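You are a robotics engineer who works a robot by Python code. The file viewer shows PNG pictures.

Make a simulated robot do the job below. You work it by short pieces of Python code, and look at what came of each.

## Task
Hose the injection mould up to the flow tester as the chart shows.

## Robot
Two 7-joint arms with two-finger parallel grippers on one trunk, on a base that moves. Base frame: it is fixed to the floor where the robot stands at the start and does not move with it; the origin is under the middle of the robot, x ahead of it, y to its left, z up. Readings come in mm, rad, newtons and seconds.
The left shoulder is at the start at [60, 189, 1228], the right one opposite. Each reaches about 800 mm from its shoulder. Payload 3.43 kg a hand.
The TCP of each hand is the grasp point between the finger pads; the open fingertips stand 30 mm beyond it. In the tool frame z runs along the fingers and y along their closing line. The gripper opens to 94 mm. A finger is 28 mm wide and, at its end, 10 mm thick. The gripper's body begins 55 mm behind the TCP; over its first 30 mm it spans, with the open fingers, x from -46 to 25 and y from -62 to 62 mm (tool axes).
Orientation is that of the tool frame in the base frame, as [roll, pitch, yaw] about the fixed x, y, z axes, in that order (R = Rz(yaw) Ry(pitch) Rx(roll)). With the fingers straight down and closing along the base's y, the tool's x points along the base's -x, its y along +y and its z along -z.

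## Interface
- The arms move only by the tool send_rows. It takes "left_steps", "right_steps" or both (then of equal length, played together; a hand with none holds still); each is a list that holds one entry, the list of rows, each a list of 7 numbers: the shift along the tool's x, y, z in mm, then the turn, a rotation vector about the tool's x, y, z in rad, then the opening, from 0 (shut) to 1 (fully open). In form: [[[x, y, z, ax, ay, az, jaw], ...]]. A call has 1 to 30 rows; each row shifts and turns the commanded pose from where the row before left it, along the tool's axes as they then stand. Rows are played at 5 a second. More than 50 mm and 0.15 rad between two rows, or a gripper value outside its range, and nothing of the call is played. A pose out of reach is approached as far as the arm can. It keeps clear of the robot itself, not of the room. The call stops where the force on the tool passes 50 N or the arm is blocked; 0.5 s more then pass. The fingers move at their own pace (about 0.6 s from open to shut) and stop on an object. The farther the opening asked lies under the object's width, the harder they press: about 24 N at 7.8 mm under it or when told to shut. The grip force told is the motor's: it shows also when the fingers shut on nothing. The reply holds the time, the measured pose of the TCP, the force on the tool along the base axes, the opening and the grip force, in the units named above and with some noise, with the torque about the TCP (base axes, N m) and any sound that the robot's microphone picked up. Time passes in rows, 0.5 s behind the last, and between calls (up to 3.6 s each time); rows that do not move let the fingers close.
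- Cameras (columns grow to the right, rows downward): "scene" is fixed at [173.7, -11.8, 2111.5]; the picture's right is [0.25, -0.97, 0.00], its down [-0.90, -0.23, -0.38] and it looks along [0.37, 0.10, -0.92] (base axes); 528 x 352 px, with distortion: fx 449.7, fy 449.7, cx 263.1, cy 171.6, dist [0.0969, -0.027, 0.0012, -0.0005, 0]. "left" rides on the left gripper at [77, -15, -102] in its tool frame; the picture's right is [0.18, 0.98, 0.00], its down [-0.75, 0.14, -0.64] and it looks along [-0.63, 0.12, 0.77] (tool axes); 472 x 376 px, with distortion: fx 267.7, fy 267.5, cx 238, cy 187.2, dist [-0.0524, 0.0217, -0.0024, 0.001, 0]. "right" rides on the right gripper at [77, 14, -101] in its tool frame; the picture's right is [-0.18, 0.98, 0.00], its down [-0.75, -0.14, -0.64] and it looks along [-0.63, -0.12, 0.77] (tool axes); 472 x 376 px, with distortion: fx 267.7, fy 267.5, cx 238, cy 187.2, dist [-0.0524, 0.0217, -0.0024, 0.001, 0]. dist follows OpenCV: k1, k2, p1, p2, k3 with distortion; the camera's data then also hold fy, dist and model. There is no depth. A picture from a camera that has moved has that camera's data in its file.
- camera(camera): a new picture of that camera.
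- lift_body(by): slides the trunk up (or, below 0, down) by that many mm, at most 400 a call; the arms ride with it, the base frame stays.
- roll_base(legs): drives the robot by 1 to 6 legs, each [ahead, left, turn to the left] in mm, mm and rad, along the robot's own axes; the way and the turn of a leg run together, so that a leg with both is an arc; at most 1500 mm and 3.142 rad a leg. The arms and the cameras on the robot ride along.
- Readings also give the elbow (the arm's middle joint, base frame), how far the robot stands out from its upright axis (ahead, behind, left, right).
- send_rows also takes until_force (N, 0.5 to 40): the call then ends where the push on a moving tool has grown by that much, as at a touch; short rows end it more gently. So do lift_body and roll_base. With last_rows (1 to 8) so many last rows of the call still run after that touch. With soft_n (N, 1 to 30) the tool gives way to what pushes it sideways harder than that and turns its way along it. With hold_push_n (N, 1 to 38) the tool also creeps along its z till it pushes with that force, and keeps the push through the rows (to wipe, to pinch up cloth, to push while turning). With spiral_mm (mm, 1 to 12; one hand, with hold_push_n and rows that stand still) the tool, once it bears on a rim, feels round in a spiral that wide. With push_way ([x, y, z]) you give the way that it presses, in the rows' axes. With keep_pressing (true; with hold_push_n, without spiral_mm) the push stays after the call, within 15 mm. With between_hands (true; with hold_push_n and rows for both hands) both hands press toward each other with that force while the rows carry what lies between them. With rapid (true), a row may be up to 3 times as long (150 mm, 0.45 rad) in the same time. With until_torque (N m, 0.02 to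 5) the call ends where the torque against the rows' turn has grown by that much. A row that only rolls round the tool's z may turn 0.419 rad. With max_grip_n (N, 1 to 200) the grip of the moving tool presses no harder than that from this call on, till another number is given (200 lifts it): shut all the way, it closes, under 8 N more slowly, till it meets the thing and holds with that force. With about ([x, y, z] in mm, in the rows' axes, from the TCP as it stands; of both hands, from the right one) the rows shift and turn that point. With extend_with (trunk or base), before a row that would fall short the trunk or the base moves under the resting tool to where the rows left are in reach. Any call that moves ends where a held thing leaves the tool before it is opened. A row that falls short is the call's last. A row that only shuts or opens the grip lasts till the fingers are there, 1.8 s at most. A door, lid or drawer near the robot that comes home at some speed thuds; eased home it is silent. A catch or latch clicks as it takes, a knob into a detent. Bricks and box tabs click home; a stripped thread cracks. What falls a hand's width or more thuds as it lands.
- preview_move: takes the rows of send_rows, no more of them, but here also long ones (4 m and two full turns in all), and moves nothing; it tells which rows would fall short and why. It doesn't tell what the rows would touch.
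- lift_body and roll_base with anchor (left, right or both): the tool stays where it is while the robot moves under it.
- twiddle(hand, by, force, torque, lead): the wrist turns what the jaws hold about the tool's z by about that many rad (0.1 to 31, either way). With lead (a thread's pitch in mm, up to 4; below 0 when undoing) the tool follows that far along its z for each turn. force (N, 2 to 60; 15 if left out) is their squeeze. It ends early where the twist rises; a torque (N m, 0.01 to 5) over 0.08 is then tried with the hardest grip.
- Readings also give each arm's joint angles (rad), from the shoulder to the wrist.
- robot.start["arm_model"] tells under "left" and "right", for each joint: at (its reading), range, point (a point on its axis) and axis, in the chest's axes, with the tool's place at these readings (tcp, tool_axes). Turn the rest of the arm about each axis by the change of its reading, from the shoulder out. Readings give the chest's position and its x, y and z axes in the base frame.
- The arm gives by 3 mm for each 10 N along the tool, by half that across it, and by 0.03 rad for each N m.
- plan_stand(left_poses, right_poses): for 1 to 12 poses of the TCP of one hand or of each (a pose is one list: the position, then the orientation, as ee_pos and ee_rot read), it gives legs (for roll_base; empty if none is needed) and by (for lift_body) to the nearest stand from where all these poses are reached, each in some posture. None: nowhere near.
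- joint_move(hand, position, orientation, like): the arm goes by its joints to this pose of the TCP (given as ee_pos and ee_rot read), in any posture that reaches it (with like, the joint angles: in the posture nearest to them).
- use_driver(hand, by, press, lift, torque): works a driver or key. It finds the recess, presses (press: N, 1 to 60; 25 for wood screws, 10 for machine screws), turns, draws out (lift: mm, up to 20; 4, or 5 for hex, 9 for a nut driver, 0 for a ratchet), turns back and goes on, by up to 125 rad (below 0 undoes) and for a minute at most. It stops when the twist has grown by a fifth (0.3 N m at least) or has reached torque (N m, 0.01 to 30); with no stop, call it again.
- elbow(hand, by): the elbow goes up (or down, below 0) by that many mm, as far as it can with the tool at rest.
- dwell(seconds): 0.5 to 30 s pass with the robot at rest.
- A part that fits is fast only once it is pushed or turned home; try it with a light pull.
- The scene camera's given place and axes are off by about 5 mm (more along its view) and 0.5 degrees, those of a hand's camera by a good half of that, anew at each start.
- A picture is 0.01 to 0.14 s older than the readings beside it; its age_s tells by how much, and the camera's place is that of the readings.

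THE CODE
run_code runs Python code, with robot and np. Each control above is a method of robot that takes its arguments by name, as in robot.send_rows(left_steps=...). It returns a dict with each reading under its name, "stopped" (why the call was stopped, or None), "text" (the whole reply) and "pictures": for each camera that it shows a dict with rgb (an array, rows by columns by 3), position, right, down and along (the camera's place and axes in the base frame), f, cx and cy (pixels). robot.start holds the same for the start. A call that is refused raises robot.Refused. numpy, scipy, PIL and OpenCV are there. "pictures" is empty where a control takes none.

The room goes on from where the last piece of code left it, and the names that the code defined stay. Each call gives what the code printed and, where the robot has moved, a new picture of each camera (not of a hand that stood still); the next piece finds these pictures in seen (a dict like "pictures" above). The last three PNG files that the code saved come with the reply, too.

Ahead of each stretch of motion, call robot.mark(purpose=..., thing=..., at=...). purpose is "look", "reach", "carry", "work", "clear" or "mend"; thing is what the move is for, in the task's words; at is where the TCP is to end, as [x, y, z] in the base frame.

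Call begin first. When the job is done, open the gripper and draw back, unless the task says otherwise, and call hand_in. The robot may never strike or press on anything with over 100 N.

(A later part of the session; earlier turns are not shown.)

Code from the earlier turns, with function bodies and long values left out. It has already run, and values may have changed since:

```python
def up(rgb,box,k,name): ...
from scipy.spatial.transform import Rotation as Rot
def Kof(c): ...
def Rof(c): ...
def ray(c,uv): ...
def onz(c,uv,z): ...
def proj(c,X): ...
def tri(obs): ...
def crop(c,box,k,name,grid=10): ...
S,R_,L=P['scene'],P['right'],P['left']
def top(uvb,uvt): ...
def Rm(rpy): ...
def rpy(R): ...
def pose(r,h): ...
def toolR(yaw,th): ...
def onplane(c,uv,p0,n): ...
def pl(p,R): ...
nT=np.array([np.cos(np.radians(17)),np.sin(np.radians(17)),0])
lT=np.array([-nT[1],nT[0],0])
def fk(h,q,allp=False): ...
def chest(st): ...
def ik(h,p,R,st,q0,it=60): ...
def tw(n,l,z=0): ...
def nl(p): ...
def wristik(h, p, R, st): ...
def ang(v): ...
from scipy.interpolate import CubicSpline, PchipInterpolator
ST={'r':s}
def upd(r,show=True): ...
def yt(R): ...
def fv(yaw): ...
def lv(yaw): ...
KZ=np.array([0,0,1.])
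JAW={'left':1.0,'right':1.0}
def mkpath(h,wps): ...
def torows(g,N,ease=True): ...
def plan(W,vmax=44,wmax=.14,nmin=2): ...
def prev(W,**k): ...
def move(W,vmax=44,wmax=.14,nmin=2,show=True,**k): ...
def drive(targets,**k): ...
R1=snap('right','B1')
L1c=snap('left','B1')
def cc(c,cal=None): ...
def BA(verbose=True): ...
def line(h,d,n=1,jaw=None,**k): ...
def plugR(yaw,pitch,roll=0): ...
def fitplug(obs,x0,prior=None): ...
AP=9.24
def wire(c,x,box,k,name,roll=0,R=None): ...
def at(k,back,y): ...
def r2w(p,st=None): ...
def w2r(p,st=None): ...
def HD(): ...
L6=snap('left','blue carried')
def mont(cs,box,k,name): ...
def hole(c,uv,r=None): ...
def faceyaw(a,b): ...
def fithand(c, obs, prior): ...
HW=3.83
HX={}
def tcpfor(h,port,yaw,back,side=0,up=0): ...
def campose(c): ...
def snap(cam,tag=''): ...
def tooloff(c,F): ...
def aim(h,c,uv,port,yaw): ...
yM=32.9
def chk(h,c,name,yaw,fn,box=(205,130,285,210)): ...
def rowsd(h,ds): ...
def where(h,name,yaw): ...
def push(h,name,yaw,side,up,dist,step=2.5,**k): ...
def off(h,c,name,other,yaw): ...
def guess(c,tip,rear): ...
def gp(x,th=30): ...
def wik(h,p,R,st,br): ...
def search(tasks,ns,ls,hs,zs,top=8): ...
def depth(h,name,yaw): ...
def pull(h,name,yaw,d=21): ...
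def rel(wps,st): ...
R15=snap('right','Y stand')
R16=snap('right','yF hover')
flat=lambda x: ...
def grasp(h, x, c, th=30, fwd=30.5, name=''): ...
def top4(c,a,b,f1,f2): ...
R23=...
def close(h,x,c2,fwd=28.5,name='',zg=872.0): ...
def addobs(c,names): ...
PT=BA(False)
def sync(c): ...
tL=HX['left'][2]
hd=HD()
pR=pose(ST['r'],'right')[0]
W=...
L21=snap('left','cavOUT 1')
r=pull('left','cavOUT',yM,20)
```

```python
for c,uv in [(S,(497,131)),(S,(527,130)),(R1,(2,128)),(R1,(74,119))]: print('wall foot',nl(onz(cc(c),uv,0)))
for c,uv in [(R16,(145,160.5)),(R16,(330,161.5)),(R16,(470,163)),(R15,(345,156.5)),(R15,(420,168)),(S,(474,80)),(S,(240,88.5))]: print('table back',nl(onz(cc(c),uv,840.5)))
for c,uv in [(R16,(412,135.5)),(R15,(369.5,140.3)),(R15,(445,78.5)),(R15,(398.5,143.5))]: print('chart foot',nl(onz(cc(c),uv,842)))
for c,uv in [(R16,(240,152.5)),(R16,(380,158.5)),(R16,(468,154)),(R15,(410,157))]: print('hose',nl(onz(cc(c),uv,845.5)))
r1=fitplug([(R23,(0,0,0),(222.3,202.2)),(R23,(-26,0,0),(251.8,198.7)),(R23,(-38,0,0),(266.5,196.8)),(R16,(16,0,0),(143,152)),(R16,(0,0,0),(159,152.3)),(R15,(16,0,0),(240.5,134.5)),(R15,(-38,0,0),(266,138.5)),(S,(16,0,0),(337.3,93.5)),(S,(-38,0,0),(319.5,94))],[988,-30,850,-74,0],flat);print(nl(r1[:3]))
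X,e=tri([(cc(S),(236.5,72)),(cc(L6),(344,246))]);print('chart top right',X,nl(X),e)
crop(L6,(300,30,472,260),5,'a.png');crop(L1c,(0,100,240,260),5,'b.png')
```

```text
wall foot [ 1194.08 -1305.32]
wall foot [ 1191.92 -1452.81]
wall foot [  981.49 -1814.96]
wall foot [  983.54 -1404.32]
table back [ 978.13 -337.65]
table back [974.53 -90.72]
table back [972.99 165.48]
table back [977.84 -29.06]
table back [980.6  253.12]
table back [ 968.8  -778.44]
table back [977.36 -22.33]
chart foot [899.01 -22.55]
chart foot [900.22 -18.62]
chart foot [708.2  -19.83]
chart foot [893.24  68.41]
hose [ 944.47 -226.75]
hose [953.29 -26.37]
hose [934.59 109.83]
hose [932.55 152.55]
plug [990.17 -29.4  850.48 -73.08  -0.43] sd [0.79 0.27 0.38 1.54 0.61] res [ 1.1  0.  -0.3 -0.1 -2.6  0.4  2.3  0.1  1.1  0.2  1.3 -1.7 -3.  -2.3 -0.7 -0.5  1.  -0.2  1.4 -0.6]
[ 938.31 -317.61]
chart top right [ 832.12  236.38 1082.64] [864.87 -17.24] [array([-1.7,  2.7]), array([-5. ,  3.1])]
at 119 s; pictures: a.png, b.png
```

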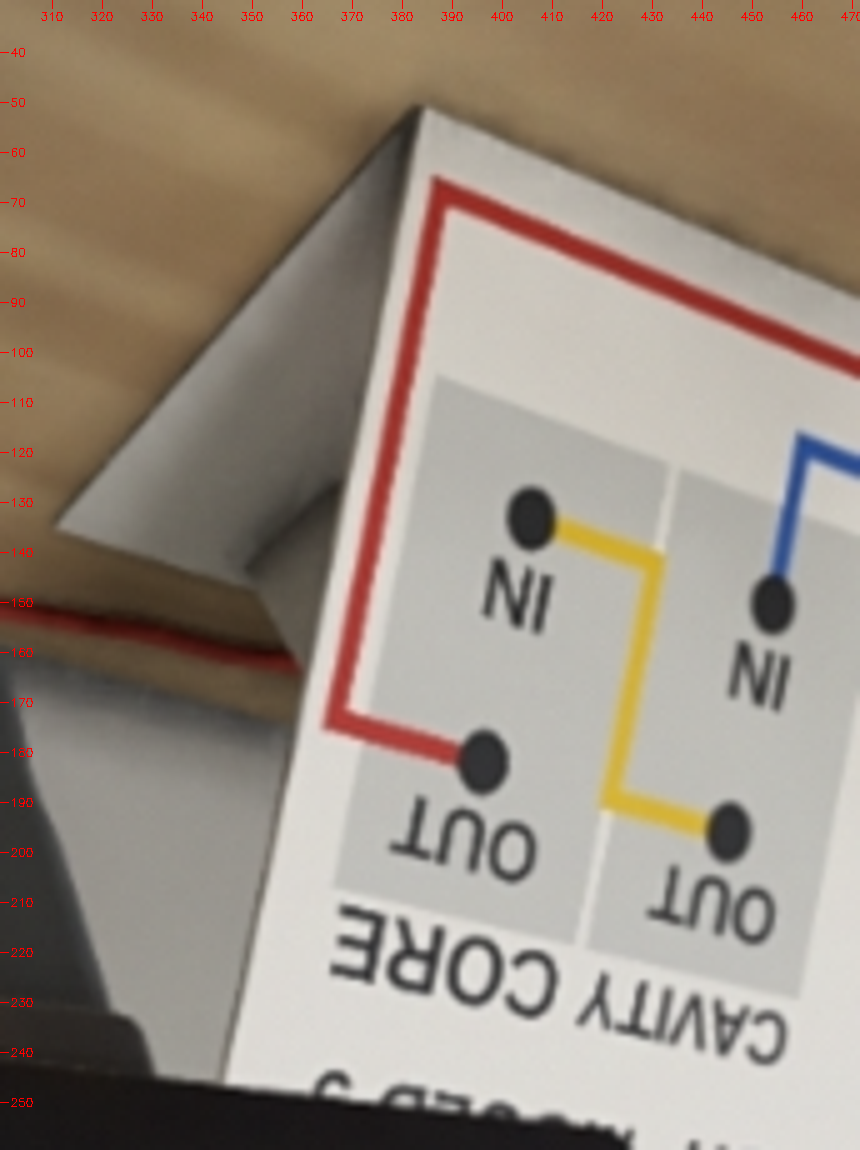

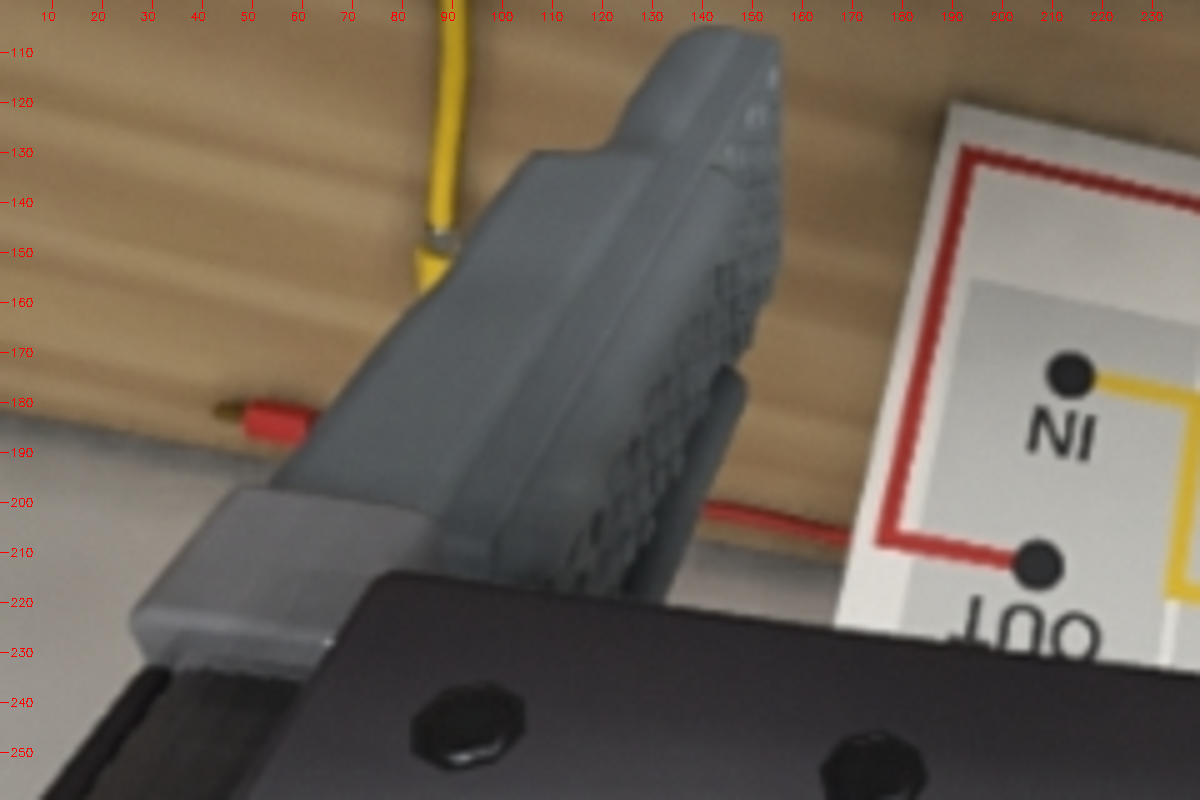

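```python
_toolR=toolR
def toolR(yaw,th,roll=0): return Rot.from_euler('ZX',[yaw,roll],degrees=True).as_matrix()@_toolR(0,th)
def ytr(R):
    y=R[:,1];yaw=np.degrees(np.arctan2(-y[0],y[1]));ro=np.degrees(np.arcsin(y[2]));z=Rot.from_euler('ZX',[yaw,ro],degrees=True).as_matrix().T@R[:,2]
    return yaw,np.degrees(np.arctan2(z[0],-z[2])),ro
def mkpath(h,wps):
    p0,R0=pose(ST['r'],h);y0,t0,r0=ytr(R0)
    y0+=360*np.round((wps[0][1]-y0)/360)
    A=np.array([list(p0)+[y0,t0,JAW[h],r0]]+[list(w[0])+[w[1],w[2],w[3],w[4] if len(w)>4 else 0] for w in wps],float)
    d=np.maximum(np.linalg.norm(np.diff(A[:,:3],axis=0),axis=1)/40,np.radians(np.linalg.norm(np.diff(A[:,[3,4,6]],axis=0),axis=1))/.12)
    d=np.maximum(d,.3);u=np.r_[0,np.cumsum(d)];f=PchipInterpolator(u/u[-1],A,axis=0)
    def g(x):
        a=f(x);return a[:3],toolR(a[3],a[4],a[6]),float(np.clip(a[5],0,1))
    return g
for uv in [(58,256),(433,211),(15,328),(471,283)]:
    p,R=R23['pose'];print(uv,R.T@(onplane(cc(R23),uv,p+R[:,0]*25,R[:,0])-p),R.T@(onplane(cc(R23),uv,p-R[:,2]*55,R[:,2])-p))
for c,uv in [(S,(499,171)),(S,(527,170))]: print('wall foot',nl(onz(cc(c),uv,0)))
G1=r1[:3]-28.5*fv(r1[3])-10*nT;G1[2]=875
for n,l,hh in [(340,-300,35),(350,-280,35),(360,-300,30),(330,-270,42)]:
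    b=tw(n,l);print(n,l,hh,wik('right',G1,toolR(-73,24,7),(b[0],b[1],hh+17,1322),-1),wik('right',G1,toolR(-73,24,7),(b[0],b[1],hh+17,1322),1)[0])
b=tw(350,-285);stR=(b[0],b[1],np.radians(35+17))
hd=HD()
Wr=[(r2w((450,-200,1130)),hd-50,22,.46),]+rel([(G1+KZ*130-50*nT,-70,24,.46,7),(G1+KZ*60-8*nT,-73,24,.46,7),(G1-KZ*5,-73,24,.46,7)],stR)
prev({'right':Wr})
Wp=rel([(tw(918,-330,905),-73,24,0,5),(tw(912,-620,925),-75,24,0,3)],stR)
prev({'right':Wr+Wp})
```

```text
(58, 256) [ 25.   -46.07 -57.35] [ 22.21 -49.4  -55.  ]
(433, 211) [ 25.    47.25 -57.35] [ 22.21  49.22 -55.  ]
(15, 328) [ 25.   -45.87 -75.98] [-20.3  -99.72 -55.  ]
(471, 283) [ 25.    44.6  -74.65] [-15.09  70.81 -55.  ]
wall foot [  974.59 -1262.49]
wall foot [  973.88 -1395.56]
340 -300 35 [  0.44   0.12   1.53   0.06   1.12   2.42  -0.67  -0.43 462.18] 0.2886565202383444
350 -280 35 [  0.53   0.15   1.46   0.13   1.19   2.33  -0.61  -0.36 444.18] 0.2915536812686955
360 -300 30 [  0.43   0.     1.56  -0.02   1.18   2.42  -0.67  -0.4  460.87] 0.27310099028419943
330 -270 42 [  0.59   0.34   1.43   0.18   1.19   2.27  -0.58  -0.36 437.59] 0.3223636227900535
22 rows; every row is in reach
33 rows; every row is in reach
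at 119 s; pictures: scene
```

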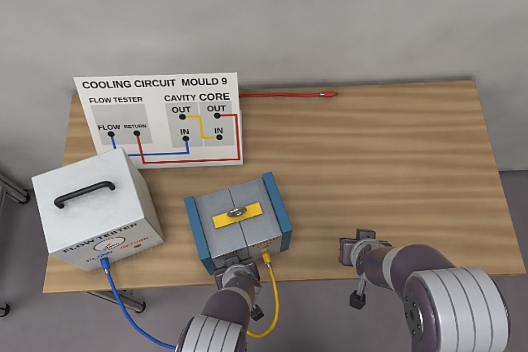

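```python
robot.mark(purpose='clear',thing='yellow hose at CAVITY OUT',at=[float(x) for x in r2w((390,190,1200))])
JAW['left']=.42
r=upd(robot.send_rows(left_steps=[rowsd('left',[2*fv(yM),np.zeros(3)])]),False)
pL=pose(ST['r'],'left')[0];print(ST['r']['left_grip_width'],ST['r']['left_ft_force'])
W={'left':[(pL-16*fv(yM)+KZ*45,yM+2,25,.42),(r2w((390,190,1200)),hd+45,22,.42)],'right':[(r2w((410,-230,1130)),hd-75,22,.53)]}
r=move(W)
S9=snap('scene','yellow done')
if not r['stopped']:
    robot.mark(purpose='reach',thing='red hose',at=[float(x) for x in G1])
    b0=tw(70,-330);b=tw(335,-295)
    drive([(b0[0],b0[1],42),(b[0],b[1],52)])
R30=snap('right','R stand');L22=snap('left','R stand')
```

```text
39.3 [-0.4, -0.9, 0.7]
t 123.7 stopped None
  left [ 181.   228.7 1201.3] yaw 75.5 tilt 21.9 roll 0.0 F [-0.2, 0.3, -0.6] T [0.02, -0.01, -0.02] w 39.3 g 0.1 q [-0.18  0.16  0.24  2.23 -0.86  0.42  1.74]
  right [ 412.  -122.6 1129.4] yaw -44.2 tilt 21.9 roll -0.2 F [0.0, 0.5, -0.8] T [-0.01, 0.01, -0.02] w 49.0 g 0.1 q [-0.1   0.7  -0.19  2.29  2.18 -0.46 -0.84]
  base [-57.4, -135.3, 0.537] chest [-57.8, -135.7, 1320.9]
   ["left joints allow a turn about the tool's z of: [4.712, -1.396]", "right joints allow a turn about the tool's z of: [3.84, -2.094]", 'stops so far: 1']
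legs [[83.11, -260.07, 0.2], [247.31, -102.32, 0.17]]
t 127.8 stopped None
  left [ 494.   249.7 1199.5] yaw 96.9 tilt 21.9 roll 0.2 F [0.1, -0.7, 1.0] T [-0.03, 0.0, -0.01] w 39.3 g 0.1 q [-0.18  0.16  0.24  2.23 -0.86  0.42  1.74]
  right [ 839.2    4.6 1130.2] yaw -22.8 tilt 21.8 roll 0.1 F [-0.3, -0.4, 0.4] T [0.0, 0.02, -0.04] w 49.0 g 0.1 q [-0.1   0.7  -0.19  2.3   2.16 -0.46 -0.82]
  base [400.9, -183.0, 0.909] chest [405.0, -177.3, 1321.2]
   ['stops so far: 1']
at 128 s; pictures: scene, right, left
```

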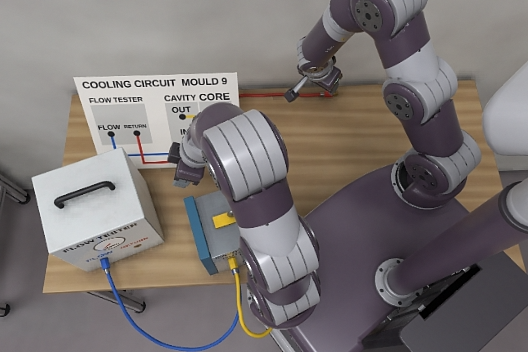

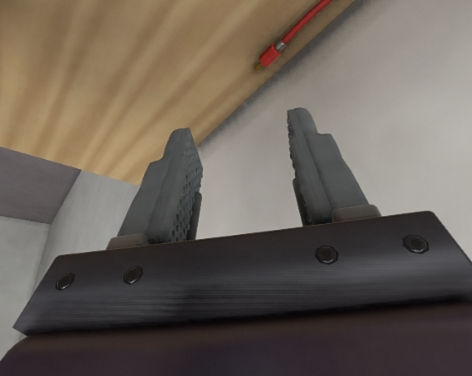

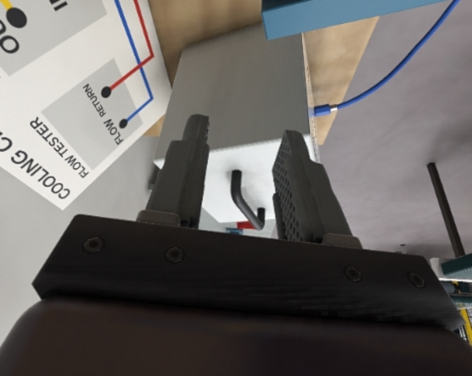

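```python
sync(R30);sync(L22)
wire(R30,r1,(240,20,310,90),12,'b.png')
RO=8;T1=24
G1=r1[:3]-28.5*fv(r1[3])-13*nT;G1[2]=875
W={'right':[(G1+KZ*160-70*nT-15*fv(-73),-58,23,.53,5),(G1+KZ*65-22*nT-20*fv(-73),-73,T1,.53,RO)]}
r=prev(W,vmax=30)
if 'every row is in reach' in r['text']:
    move(W,vmax=30)
    R31=snap('right','red hover');wire(R31,r1,(225,20,345,130),9,'a.png')
```

```text
right reading minus picture [ 0.65 -1.2   0.45]
left reading minus picture [-1.19  1.15 -0.93]
13 rows; every row is in reach
t 130.8 stopped None
  left [ 495.   247.6 1199.9] yaw 96.9 tilt 21.9 roll 0.2 F [-1.0, 0.5, 0.0] T [0.01, 0.0, -0.02] w 39.3 g 0.2 q [-0.18  0.16  0.24  2.23 -0.86  0.42  1.74]
  right [943.3   4.4 940. ] yaw -73.1 tilt 24.4 roll 8.0 F [0.0, -0.1, -0.1] T [0.02, -0.02, -0.01] w 49.0 g 0.1 q [ 0.09  1.39 -0.14  1.55  2.33 -0.61 -0.28]
  base [400.8, -183.1, 0.909] chest [405.0, -177.7, 1321.2]
   ["right joints allow a turn about the tool's z of: [3.316, -2.618]", 'stops so far: 1']
at 131 s; pictures: scene, right, b.png, a.png
```

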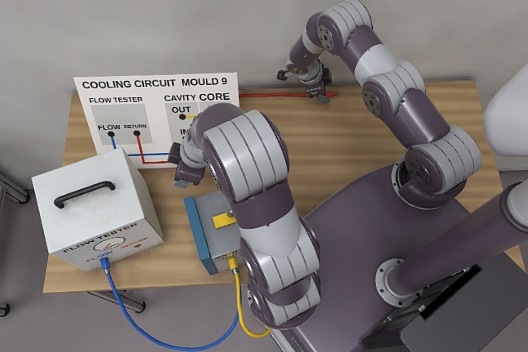

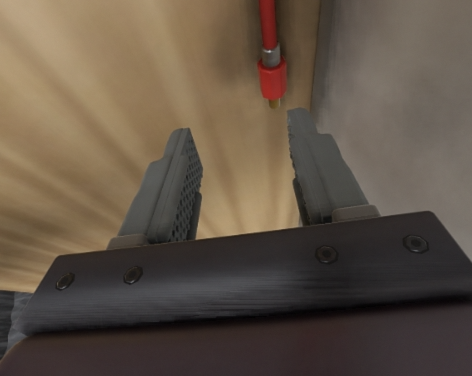

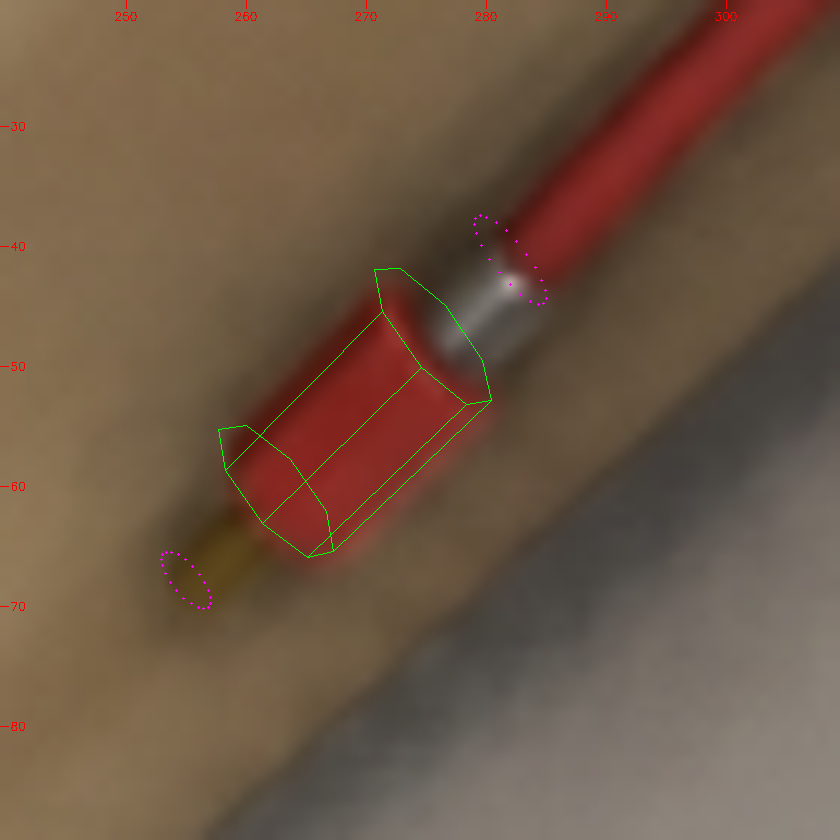

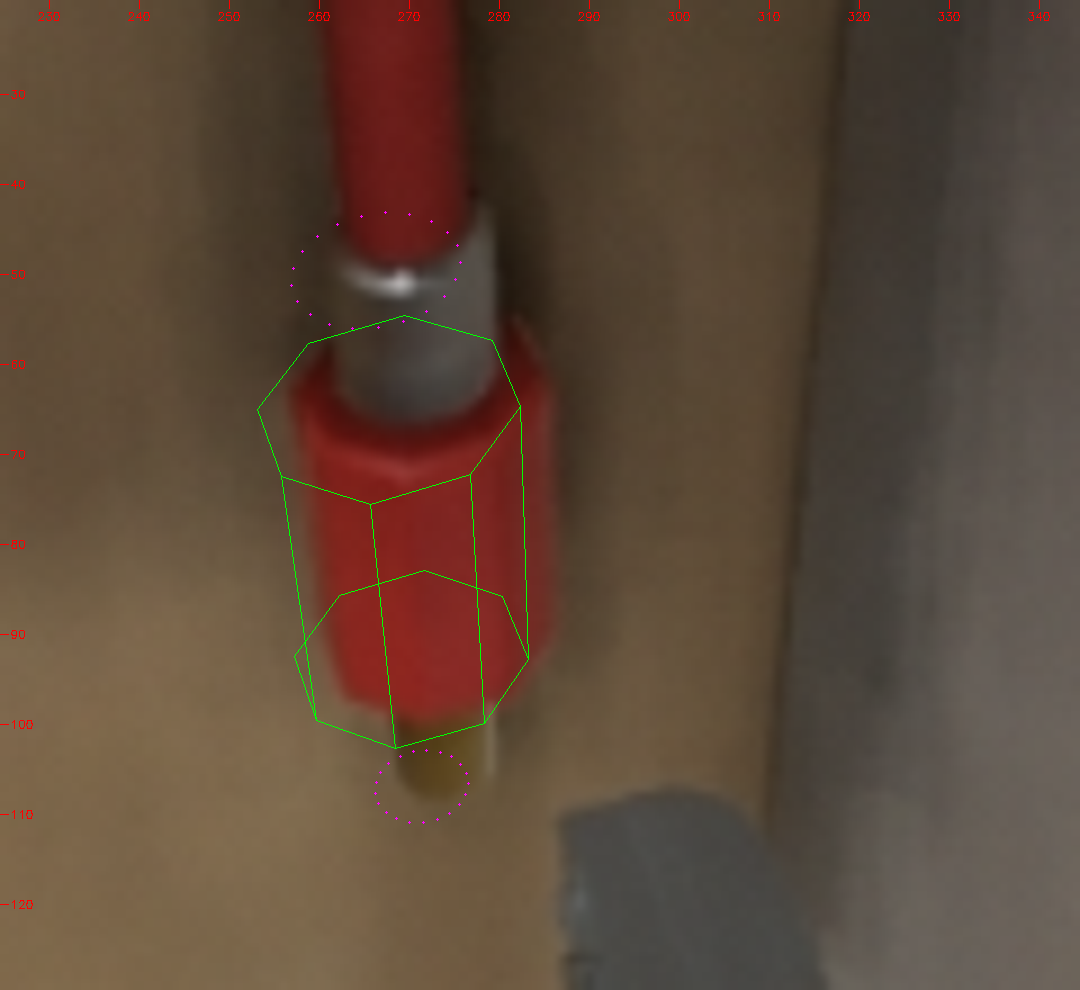

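```python
r1=fitplug(top4(R31,(269.5,72.3),(280.3,69),(271.3,99.5),(281.3,96.8))+[(R23,(0,0,0),(222.3,202.2))],r1,flat);print(nl(r1[:3]))
print([nl(onz(cc(R31),uv,840.5)) for uv in [(317.7,25),(314.5,60),(310,110)]])
def gpose(x,fwd,th,ro,offs,zt):
    # TCP so that the finger's lower corner line lies offs to the robot's side of the plug
    R=toolR(x[3],th,ro);G=x[:3]-fwd*fv(x[3])-offs*lv(x[3])-23.5*np.sin(np.radians(ro))*lv(x[3]);G[2]=zt;return G,R
G1,R=gpose(r1,28.5,T1,RO,11,876.5);print(G1,nl(G1))
for nm,q in {'rail':(25,48,-57),'motor':(-46,48,-57),'tip out':(14,36,29),'finger mid':(14,46,-5),'camera':(77,36,-102),'wrist':(0,69,-205)}.items(): print(nm,nl(G1+R@np.array(q,float))[0])
for w in (52,30,20):print(w,'near tip z',(G1+R@np.array([13.8,-w/2-6,29.3]))[2],'far tip z',(G1+R@np.array([13.8,w/2,29.3]))[2])
print('normal grasp tip z',(np.array([0,0,873.4])+toolR(0,25)@np.array([13.8,10,29.3]))[2])
```

```text
plug [992.91 -28.65 848.94 -73.55   0.38] sd [0.32 0.32 0.32 0.75 0.55] res [-0.3 -0.1  0.3  0.1  0.4  1.3  0.2  1.1  2.  -0.9 -1.7  0.5]
[ 941.14 -317.7 ]
[array([ 976.03, -280.79]), array([ 976.  , -308.27]), array([ 976.1 , -363.52])]
[971.15  -5.36 876.5 ] [ 927.15 -289.07]
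rail 969.2835634193071
motor 964.6470290787736
tip out 967.283090997115
finger mid 972.9944107826059
camera 955.2498617849693
wrist 970.2028743969672
52 near tip z 839.9817316367435 far tip z 848.0537714924272
30 near tip z 841.5126357473042 far tip z 846.5228673818666
20 near tip z 842.2085012521045 far tip z 845.8270018770662
normal grasp tip z 841.0130498278045
at 131 s; pictures: none, as the robot has not moved
```

```python
G1,R=gpose(r1,28.5,T1,RO,13,877.0)
e=pose(ST['r'],'right')[0]-R31['pose'][0];print(e);e[2]=0
robot.mark(purpose='reach',thing='red hose, right plug',at=[float(x) for x in G1])
r=move({'right':[(G1+e+KZ*30-5*nT-3*fv(r1[3]),r1[3],T1,.53,RO),(G1+e+KZ*3,r1[3],T1,.53,RO)]},vmax=12,until_force=4)
R32=snap('right','red low');wire(R32,r1,(215,80,315,200),9,'a.png');print(nl(R32['pose'][0]),R32['pose'][0],G1)
```

```text
[-0.29 -0.92  0.63]
t 133.9 stopped None
  left [ 495.2  247.7 1199.9] yaw 96.9 tilt 21.9 roll 0.2 F [0.4, 0.6, 0.1] T [0.0, 0.01, 0.01] w 39.3 g 0.1 q [-0.18  0.16  0.24  2.23 -0.86  0.42  1.74]
  right [967.9  -6.  879.9] yaw -73.5 tilt 24.2 roll 7.9 F [-0.5, 0.5, 0.5] T [0.0, 0.01, 0.02] w 49.0 g 0.1 q [ 0.15  1.59 -0.15  1.31  2.34 -0.62 -0.35]
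  base [400.8, -183.1, 0.909] chest [405.2, -177.7, 1321.2]
   ["right joints allow a turn about the tool's z of: [3.316, -2.618]", 'stops so far: 1']
[ 926.02 -289.12] [970.09  -5.74 880.1 ] [969.23  -5.93 877.  ]
at 134 s; pictures: scene, right, a.png
```

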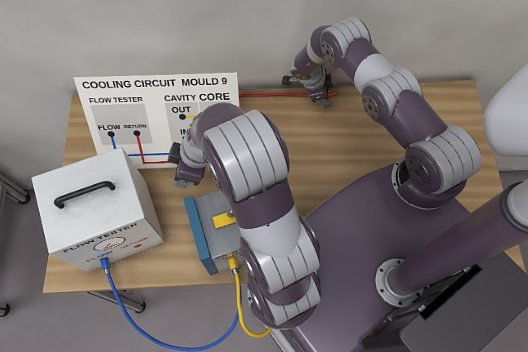

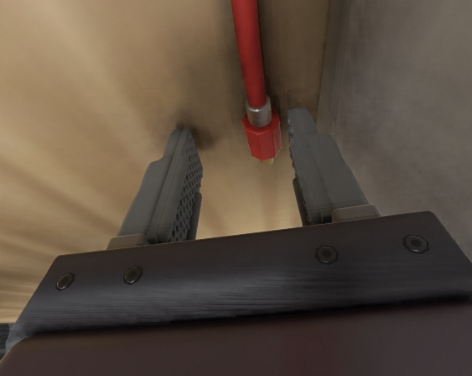

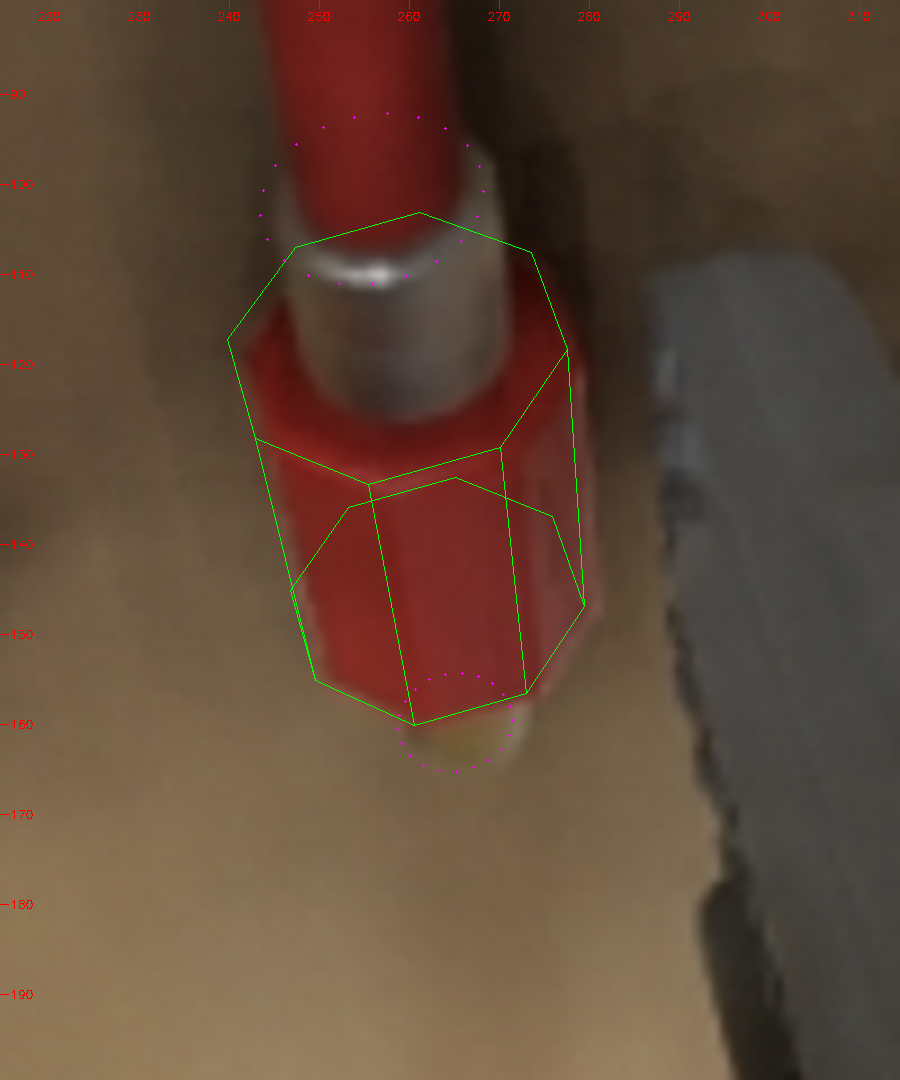

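```python
p=pose(ST['r'],'right')[0]
a=p.copy();a[2]=877.6;b_=p-24*nT;b_[2]=875.3
robot.mark(purpose='reach',thing='red hose, right plug',at=[float(x) for x in b_])
r=move({'right':[(a-2*nT,-73.5,24.2,.42,7.5),(b_,-79,24.5,.30,0)]},vmax=6,until_force=6)
R33=snap('right','red swept');crop(R33,(205,90,295,200),10,'a.png');print(nl(R33['pose'][0]),R33['pose'][0])
```

```text
t 135.7 stopped None
  left [ 495.2  247.7 1199.9] yaw 96.9 tilt 21.9 roll 0.2 F [0.6, 0.4, 0.1] T [-0.03, 0.01, -0.03] w 39.3 g 0.0 q [-0.18  0.16  0.24  2.23 -0.86  0.42  1.74]
  right [946.6 -12.3 874.7] yaw -78.8 tilt 24.3 roll -0.0 F [0.3, 0.8, -0.1] T [0.0, -0.03, 0.01] w 28.2 g 0.1 q [ 0.15  1.62 -0.16  1.25  2.6  -0.74 -0.55]
  base [400.8, -183.1, 0.909] chest [405.1, -177.7, 1321.2]
   ["right joints allow a turn about the tool's z of: [3.491, -2.443]", 'stops so far: 1']
[ 901.72 -288.57] [946.69 -12.32 875.27]
at 136 s; pictures: scene, right, a.png
```

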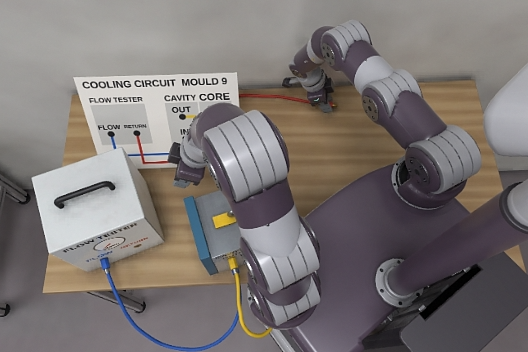

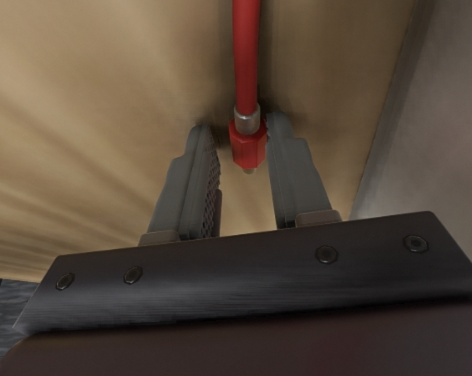

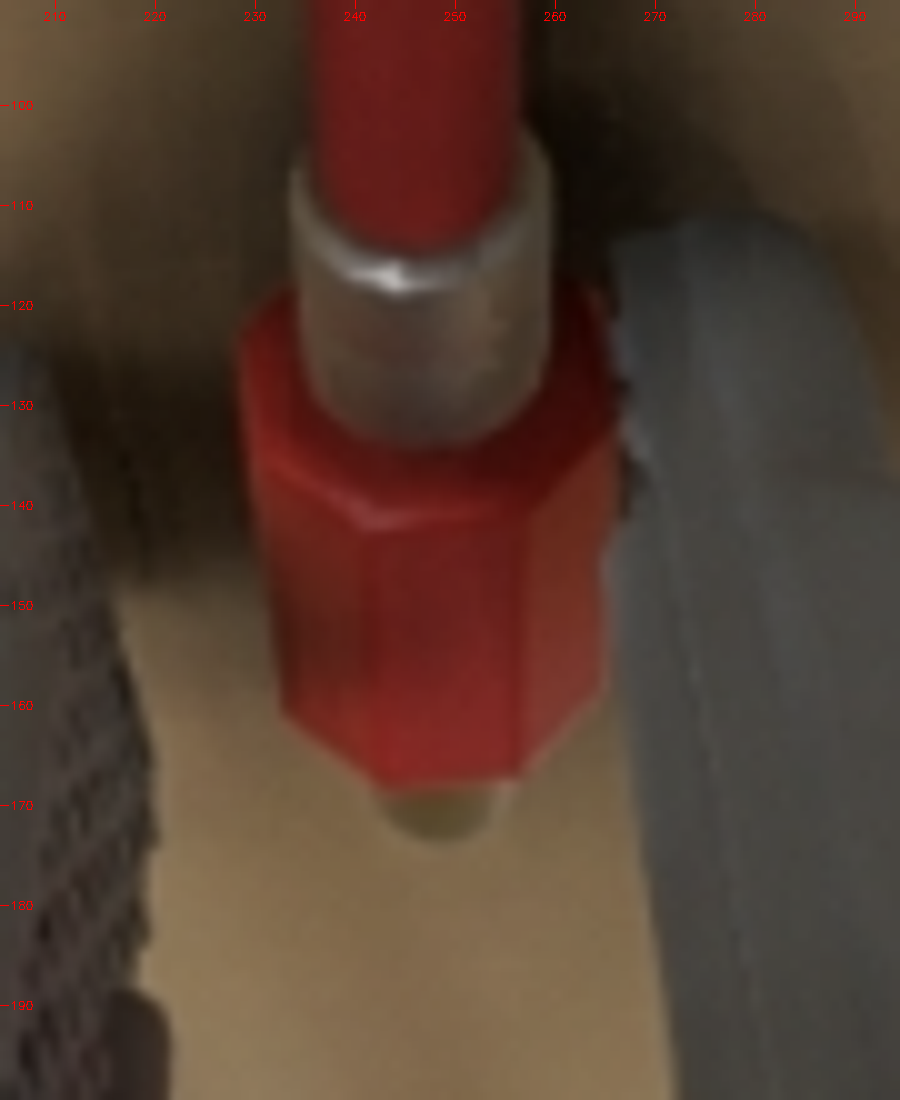

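```python
r1=fitplug(top4(R33,(241.3,142.3),(256.7,140.2),(243,168.7),(256.3,167.6)),[952,-38,850,-86,0],flat)
G=r1[:3]-28.5*fv(r1[3]);d=G-R33['pose'][0];print(d)
p=pose(ST['r'],'right')[0];T=p+d;T[2]=873.2
T=T-1.5*lv(r1[3])
r=move({'right':[(T,r1[3]+1,24.5,.30,0)]},vmax=3,wmax=.06,until_force=4)
if r['right_ee_pos'][2]<876:
    r=line('right',(0,0,0),n=2,jaw=0.0);R34=snap('right','red held');crop(R34,(215,105,275,185),12,'b.png')
```

```text
plug [953.16 -35.58 849.75 -85.72   0.04] sd [0.22 0.87 0.47 0.57 0.53] res [-0.5 -0.6  0.4  0.7 -0.1  0.1  0.2 -0.1 -0.1  0.1]
[  4.35   5.16 -25.52]
t 136.5 stopped None
  left [ 495.3  247.7 1199.9] yaw 96.9 tilt 21.9 roll 0.2 F [-0.8, -0.5, 0.3] T [0.0, 0.0, -0.03] w 39.3 g 0.1 q [-0.18  0.16  0.24  2.23 -0.86  0.42  1.74]
  right [949.2  -7.  872.5] yaw -84.9 tilt 24.4 roll -0.2 F [0.7, -0.6, 0.0] T [-0.01, 0.01, -0.02] w 28.2 g 0.1 q [ 0.16  1.67 -0.18  1.16  2.68 -0.82 -0.54]
  base [400.8, -183.1, 0.909] chest [405.3, -177.7, 1321.1]
   ["right joints allow a turn about the tool's z of: [3.491, -2.443]", 'stops so far: 1']
t 137.2 stopped None
  left [ 495.2  247.6 1199.9] yaw 96.9 tilt 21.9 roll 0.2 F [-0.2, -0.3, -0.3] T [0.01, -0.01, 0.0] w 39.3 g 0.0 q [-0.18  0.16  0.24  2.23 -0.86  0.42  1.74]
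  right [949.1  -6.8 872.4] yaw -84.8 tilt 24.5 roll -0.3 F [0.6, -0.7, 0.7] T [-0.02, 0.01, 0.0] w 17.4 g 24.3 q [ 0.16  1.67 -0.18  1.16  2.68 -0.82 -0.54]
  base [400.8, -183.1, 0.909] chest [405.1, -177.8, 1321.2]
   ["right joints allow a turn about the tool's z of: [3.491, -2.443]", 'stops so far: 1']
at 137 s; pictures: scene, right, b.png
```

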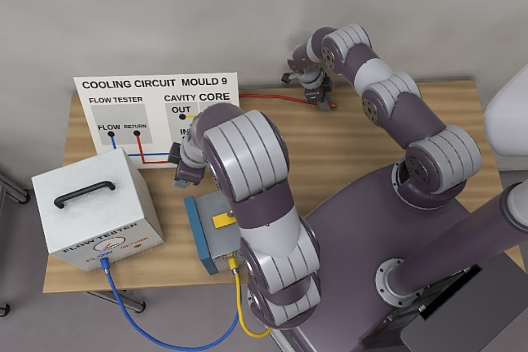

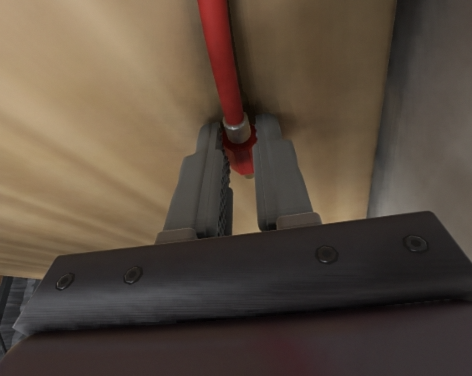

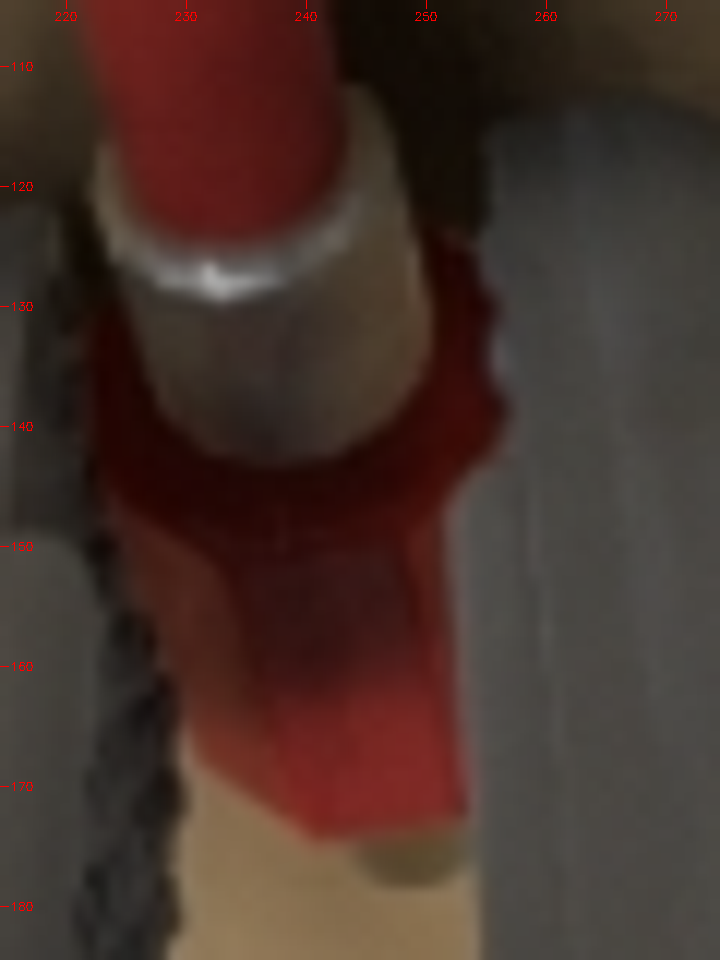

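```python
HX['right'],fr=fithand(R34,[((-26,-HW,AP),(233,151.6)),((-26,HW,AP),(248.3,149.5)),((0,-HW,AP),(240.7,174.8))],lambda x:[(x[0]-27.5)/1.2,(x[1]+23)/.8,(x[2]-24.5)/1.])
p=pose(ST['r'],'right')[0]
W={'right':[(p+KZ*15-25*lT,-81,24.5,0),(tw(900,-470,905),-75,24.5,0),(tw(900,-660,910),-74,24.5,0)]}
r=prev(W,vmax=26)
if 'every row is in reach' in r['text']:
    robot.mark(purpose='carry',thing='red hose',at=[float(x) for x in W['right'][-1][0]])
    move(W,vmax=26)
    S10=snap('scene','red pull1');R35=snap('right','red pull1');mont([R34,R35],(215,105,275,185),8,'a.png');crop(S10,(60,50,460,200),3,'b.png')
```

```text
in hand [ 27.71 -23.16  25.56  -0.16  -0.69] sd [0.82 0.55 0.58 0.23 0.53] res [-0.2  0.1  0.1 -0.6  0.2  0.6  0.2 -0.2  1.1 -0.2 -0.5]
17 rows; every row is in reach
t 141.1 stopped None
  left [ 496.1  248.9 1200.3] yaw 96.9 tilt 21.9 roll 0.2 F [0.1, -0.4, 0.6] T [0.01, 0.0, 0.04] w 39.3 g 0.2 q [-0.18  0.16  0.24  2.23 -0.86  0.42  1.74]
  right [1053.2 -368.9  911.1] yaw -74.2 tilt 24.5 roll 0.4 F [0.0, 0.0, 0.2] T [-0.02, -0.03, 0.02] w 17.4 g 24.0 q [ 1.    1.42 -0.06  1.46  1.92 -0.42 -0.78]
  base [400.8, -183.1, 0.909] chest [406.1, -179.2, 1320.7]
   ["right joints allow a turn about the tool's z of: [3.84, -2.094]", 'stops so far: 1']
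at 141 s; pictures: scene, right, a.png, b.png
```

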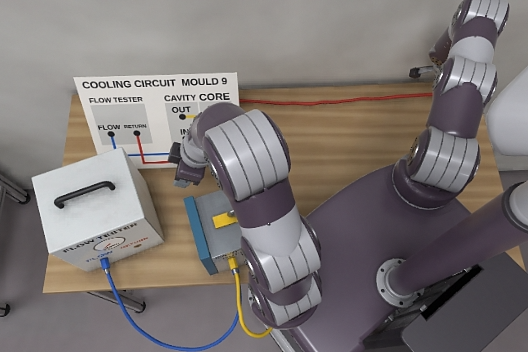

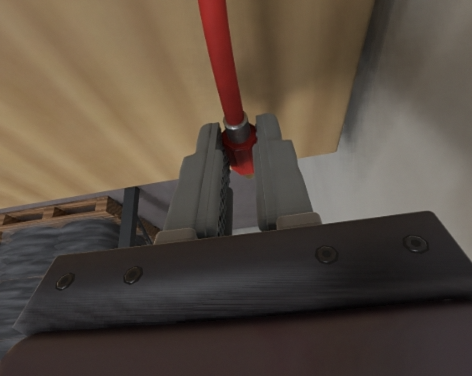

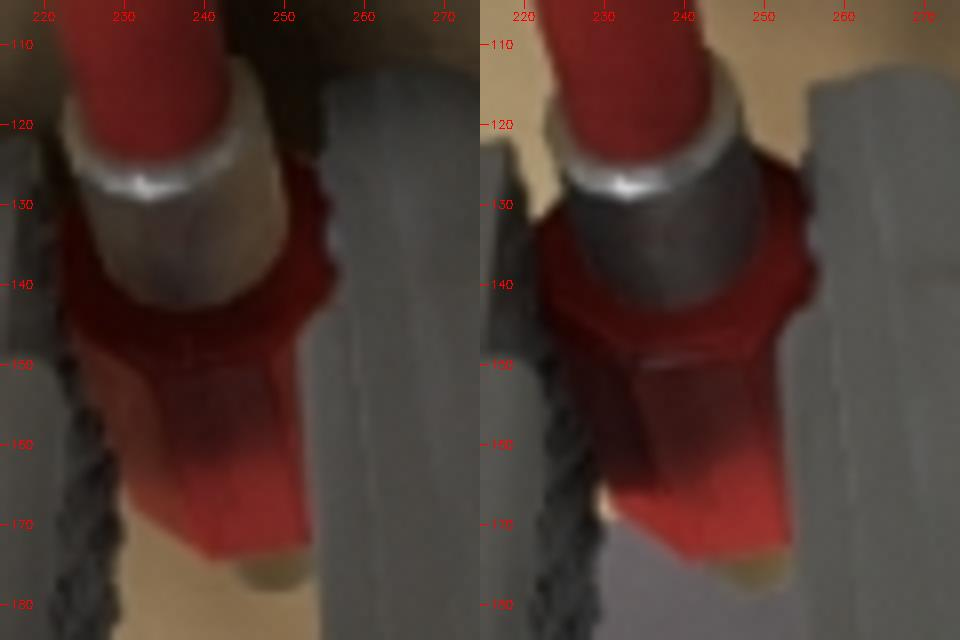

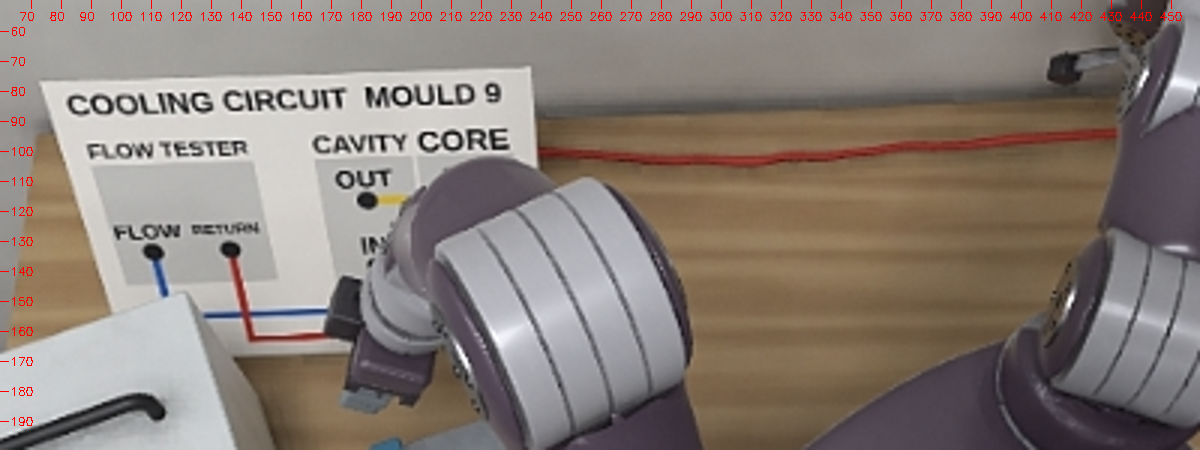

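```python
b0=tw(345,-420);b=tw(365,-460)
robot.mark(purpose='carry',thing='red hose',at=[float(x) for x in r2w(w2r(pose(ST['r'],'right')[0]),(b[0],b[1],np.radians(18)))])
drive([(b0[0],b0[1],48),(b[0],b[1],18)],until_force=8) if False else drive([(b0[0],b0[1],48),(b[0],b[1],18)])
S11=snap('scene','red pull2');R36=snap('right','red pull2');L23=snap('left','red pull2');mont([R34,R36],(215,105,275,185),8,'a.png');crop(S11,(220,50,528,200),4,'b.png')
```

```text
legs [[-56.87, -115.4, -0.07], [8.29, -44.47, -0.52]]
t 143.7 stopped None
  left [ 798.8  -27.2 1200. ] yaw 62.4 tilt 22.0 roll 0.2 F [0.2, 0.1, -0.4] T [0.01, -0.02, -0.02] w 39.3 g 0.0 q [-0.18  0.16  0.24  2.23 -0.86  0.42  1.74]
  right [ 911.1 -851.3  911.6] yaw -108.6 tilt 24.4 roll 0.4 F [0.2, -0.4, -1.0] T [0.02, -0.01, 0.03] w 17.5 g 24.1 q [ 1.    1.41 -0.06  1.46  1.92 -0.42 -0.78]
  base [484.3, -328.1, 0.306] chest [485.2, -330.1, 1320.5]
   ['stops so far: 1']
at 144 s; pictures: scene, right, left, a.png, b.png
```

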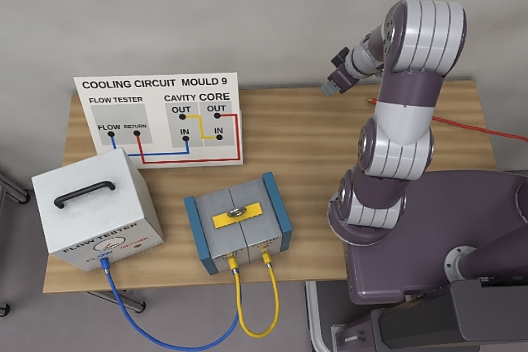

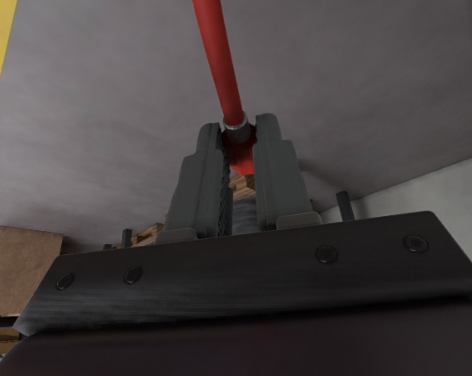

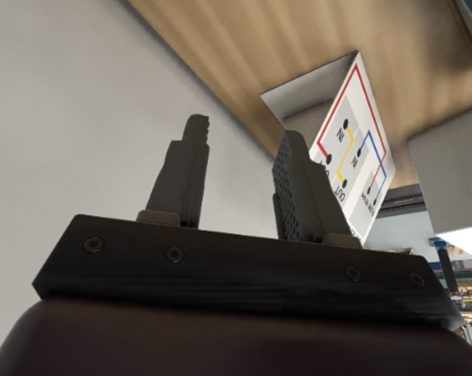

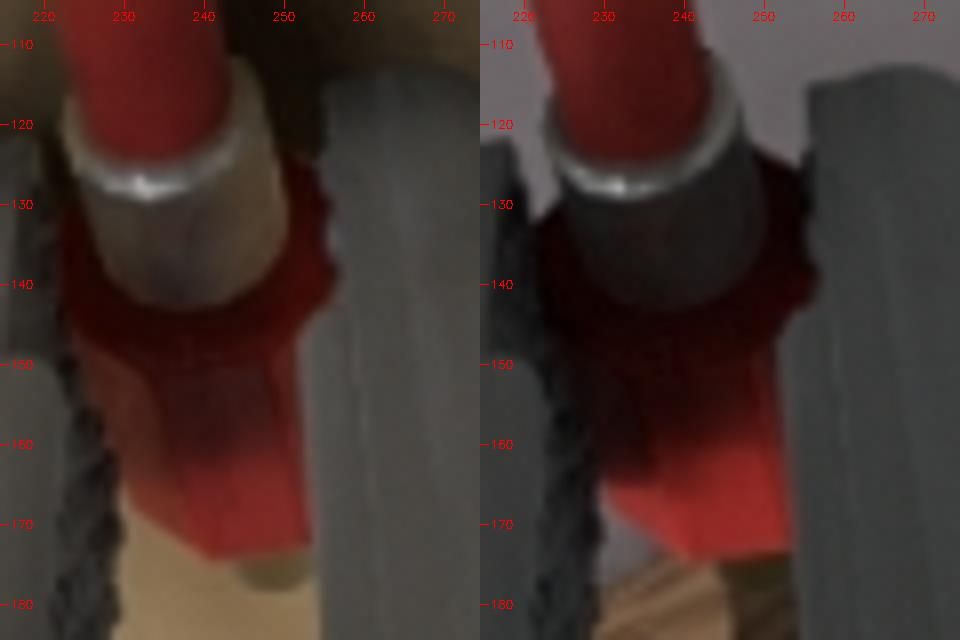

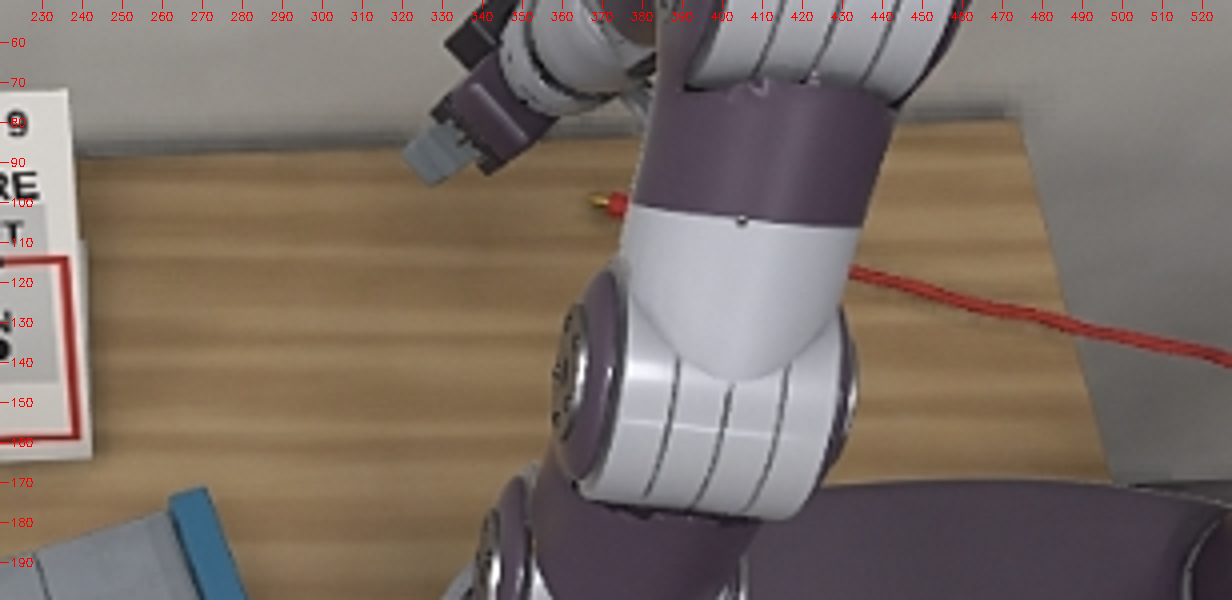

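```python
sync(R36);sync(L23)
crop(S11,(358,88,388,112),30,'a.png',2)
a=onz(cc(S11),(366.8,99.6),849.8);f_=onz(cc(S11),(371.5,100.4),849.8);h_=onz(cc(S11),(433,117.5),846)
print(a,f_,nl(f_),np.degrees(np.arctan2(*(a-f_)[[1,0]])),np.degrees(np.arctan2(*(a-h_)[[1,0]])))
r2=np.r_[f_,90,0];G2=r2[:3]-29.5*fv(r2[3]);G2[2]=873
for z in (1320,1280,1250,1220):
    st=(484.3,-328.1,17.5,z);print(z,wik('left',G2,toolR(r2[3],25),st,1),wik('left',G2,toolR(r2[3],25),st,-1))
prev({'left':[(G2+KZ*160-60*nT-30*fv(90),84,24,.42),(G2+KZ*70-20*fv(90),90,25,.42),(G2-KZ*5,90,25,.42)]},vmax=30)
```

```text
right reading minus picture [-0.   -0.35  0.08]
left reading minus picture [ 1.79 -1.01  0.62]
[ 994.85 -141.34  849.8 ] [ 995.52 -156.23  849.8 ] [ 906.34 -440.47] 92.55939454776453 86.59911300050413
1320 [ -0.11  -0.57   1.97  -0.25   0.53  -0.48   1.07   2.11 530.73] [  0.2   -0.57   1.97  -0.25   0.53   2.66  -1.07  -1.03 530.73]
1280 [ -0.    -0.57   1.73  -0.21   0.85  -0.52   0.96   2.18 530.73] [  0.24  -0.57   1.73  -0.21   0.85   2.62  -0.96  -0.96 530.73]
1250 [  0.02  -0.57   1.63  -0.22   0.98  -0.53   0.94   2.19 530.73] [  0.24  -0.57   1.6   -0.16   0.95   2.62  -0.95  -0.95 530.73]
1220 [  0.02  -0.57   1.53  -0.21   1.07  -0.53   0.94   2.2  530.73] [  0.25  -0.57   1.5   -0.14   1.04   2.61  -0.94  -0.95 530.73]
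24 rows; left hand would fall short: row 19 (row 19: joint 6 at its end (1 is at the shoulder); short by 19.0 mm and 0.017 rad; the last pose is in reach with the trunk moved by -150.0 mm; with extend_with the robot looks for a place from which the rows are in reach)
at 144 s; pictures: scene, a.png
```

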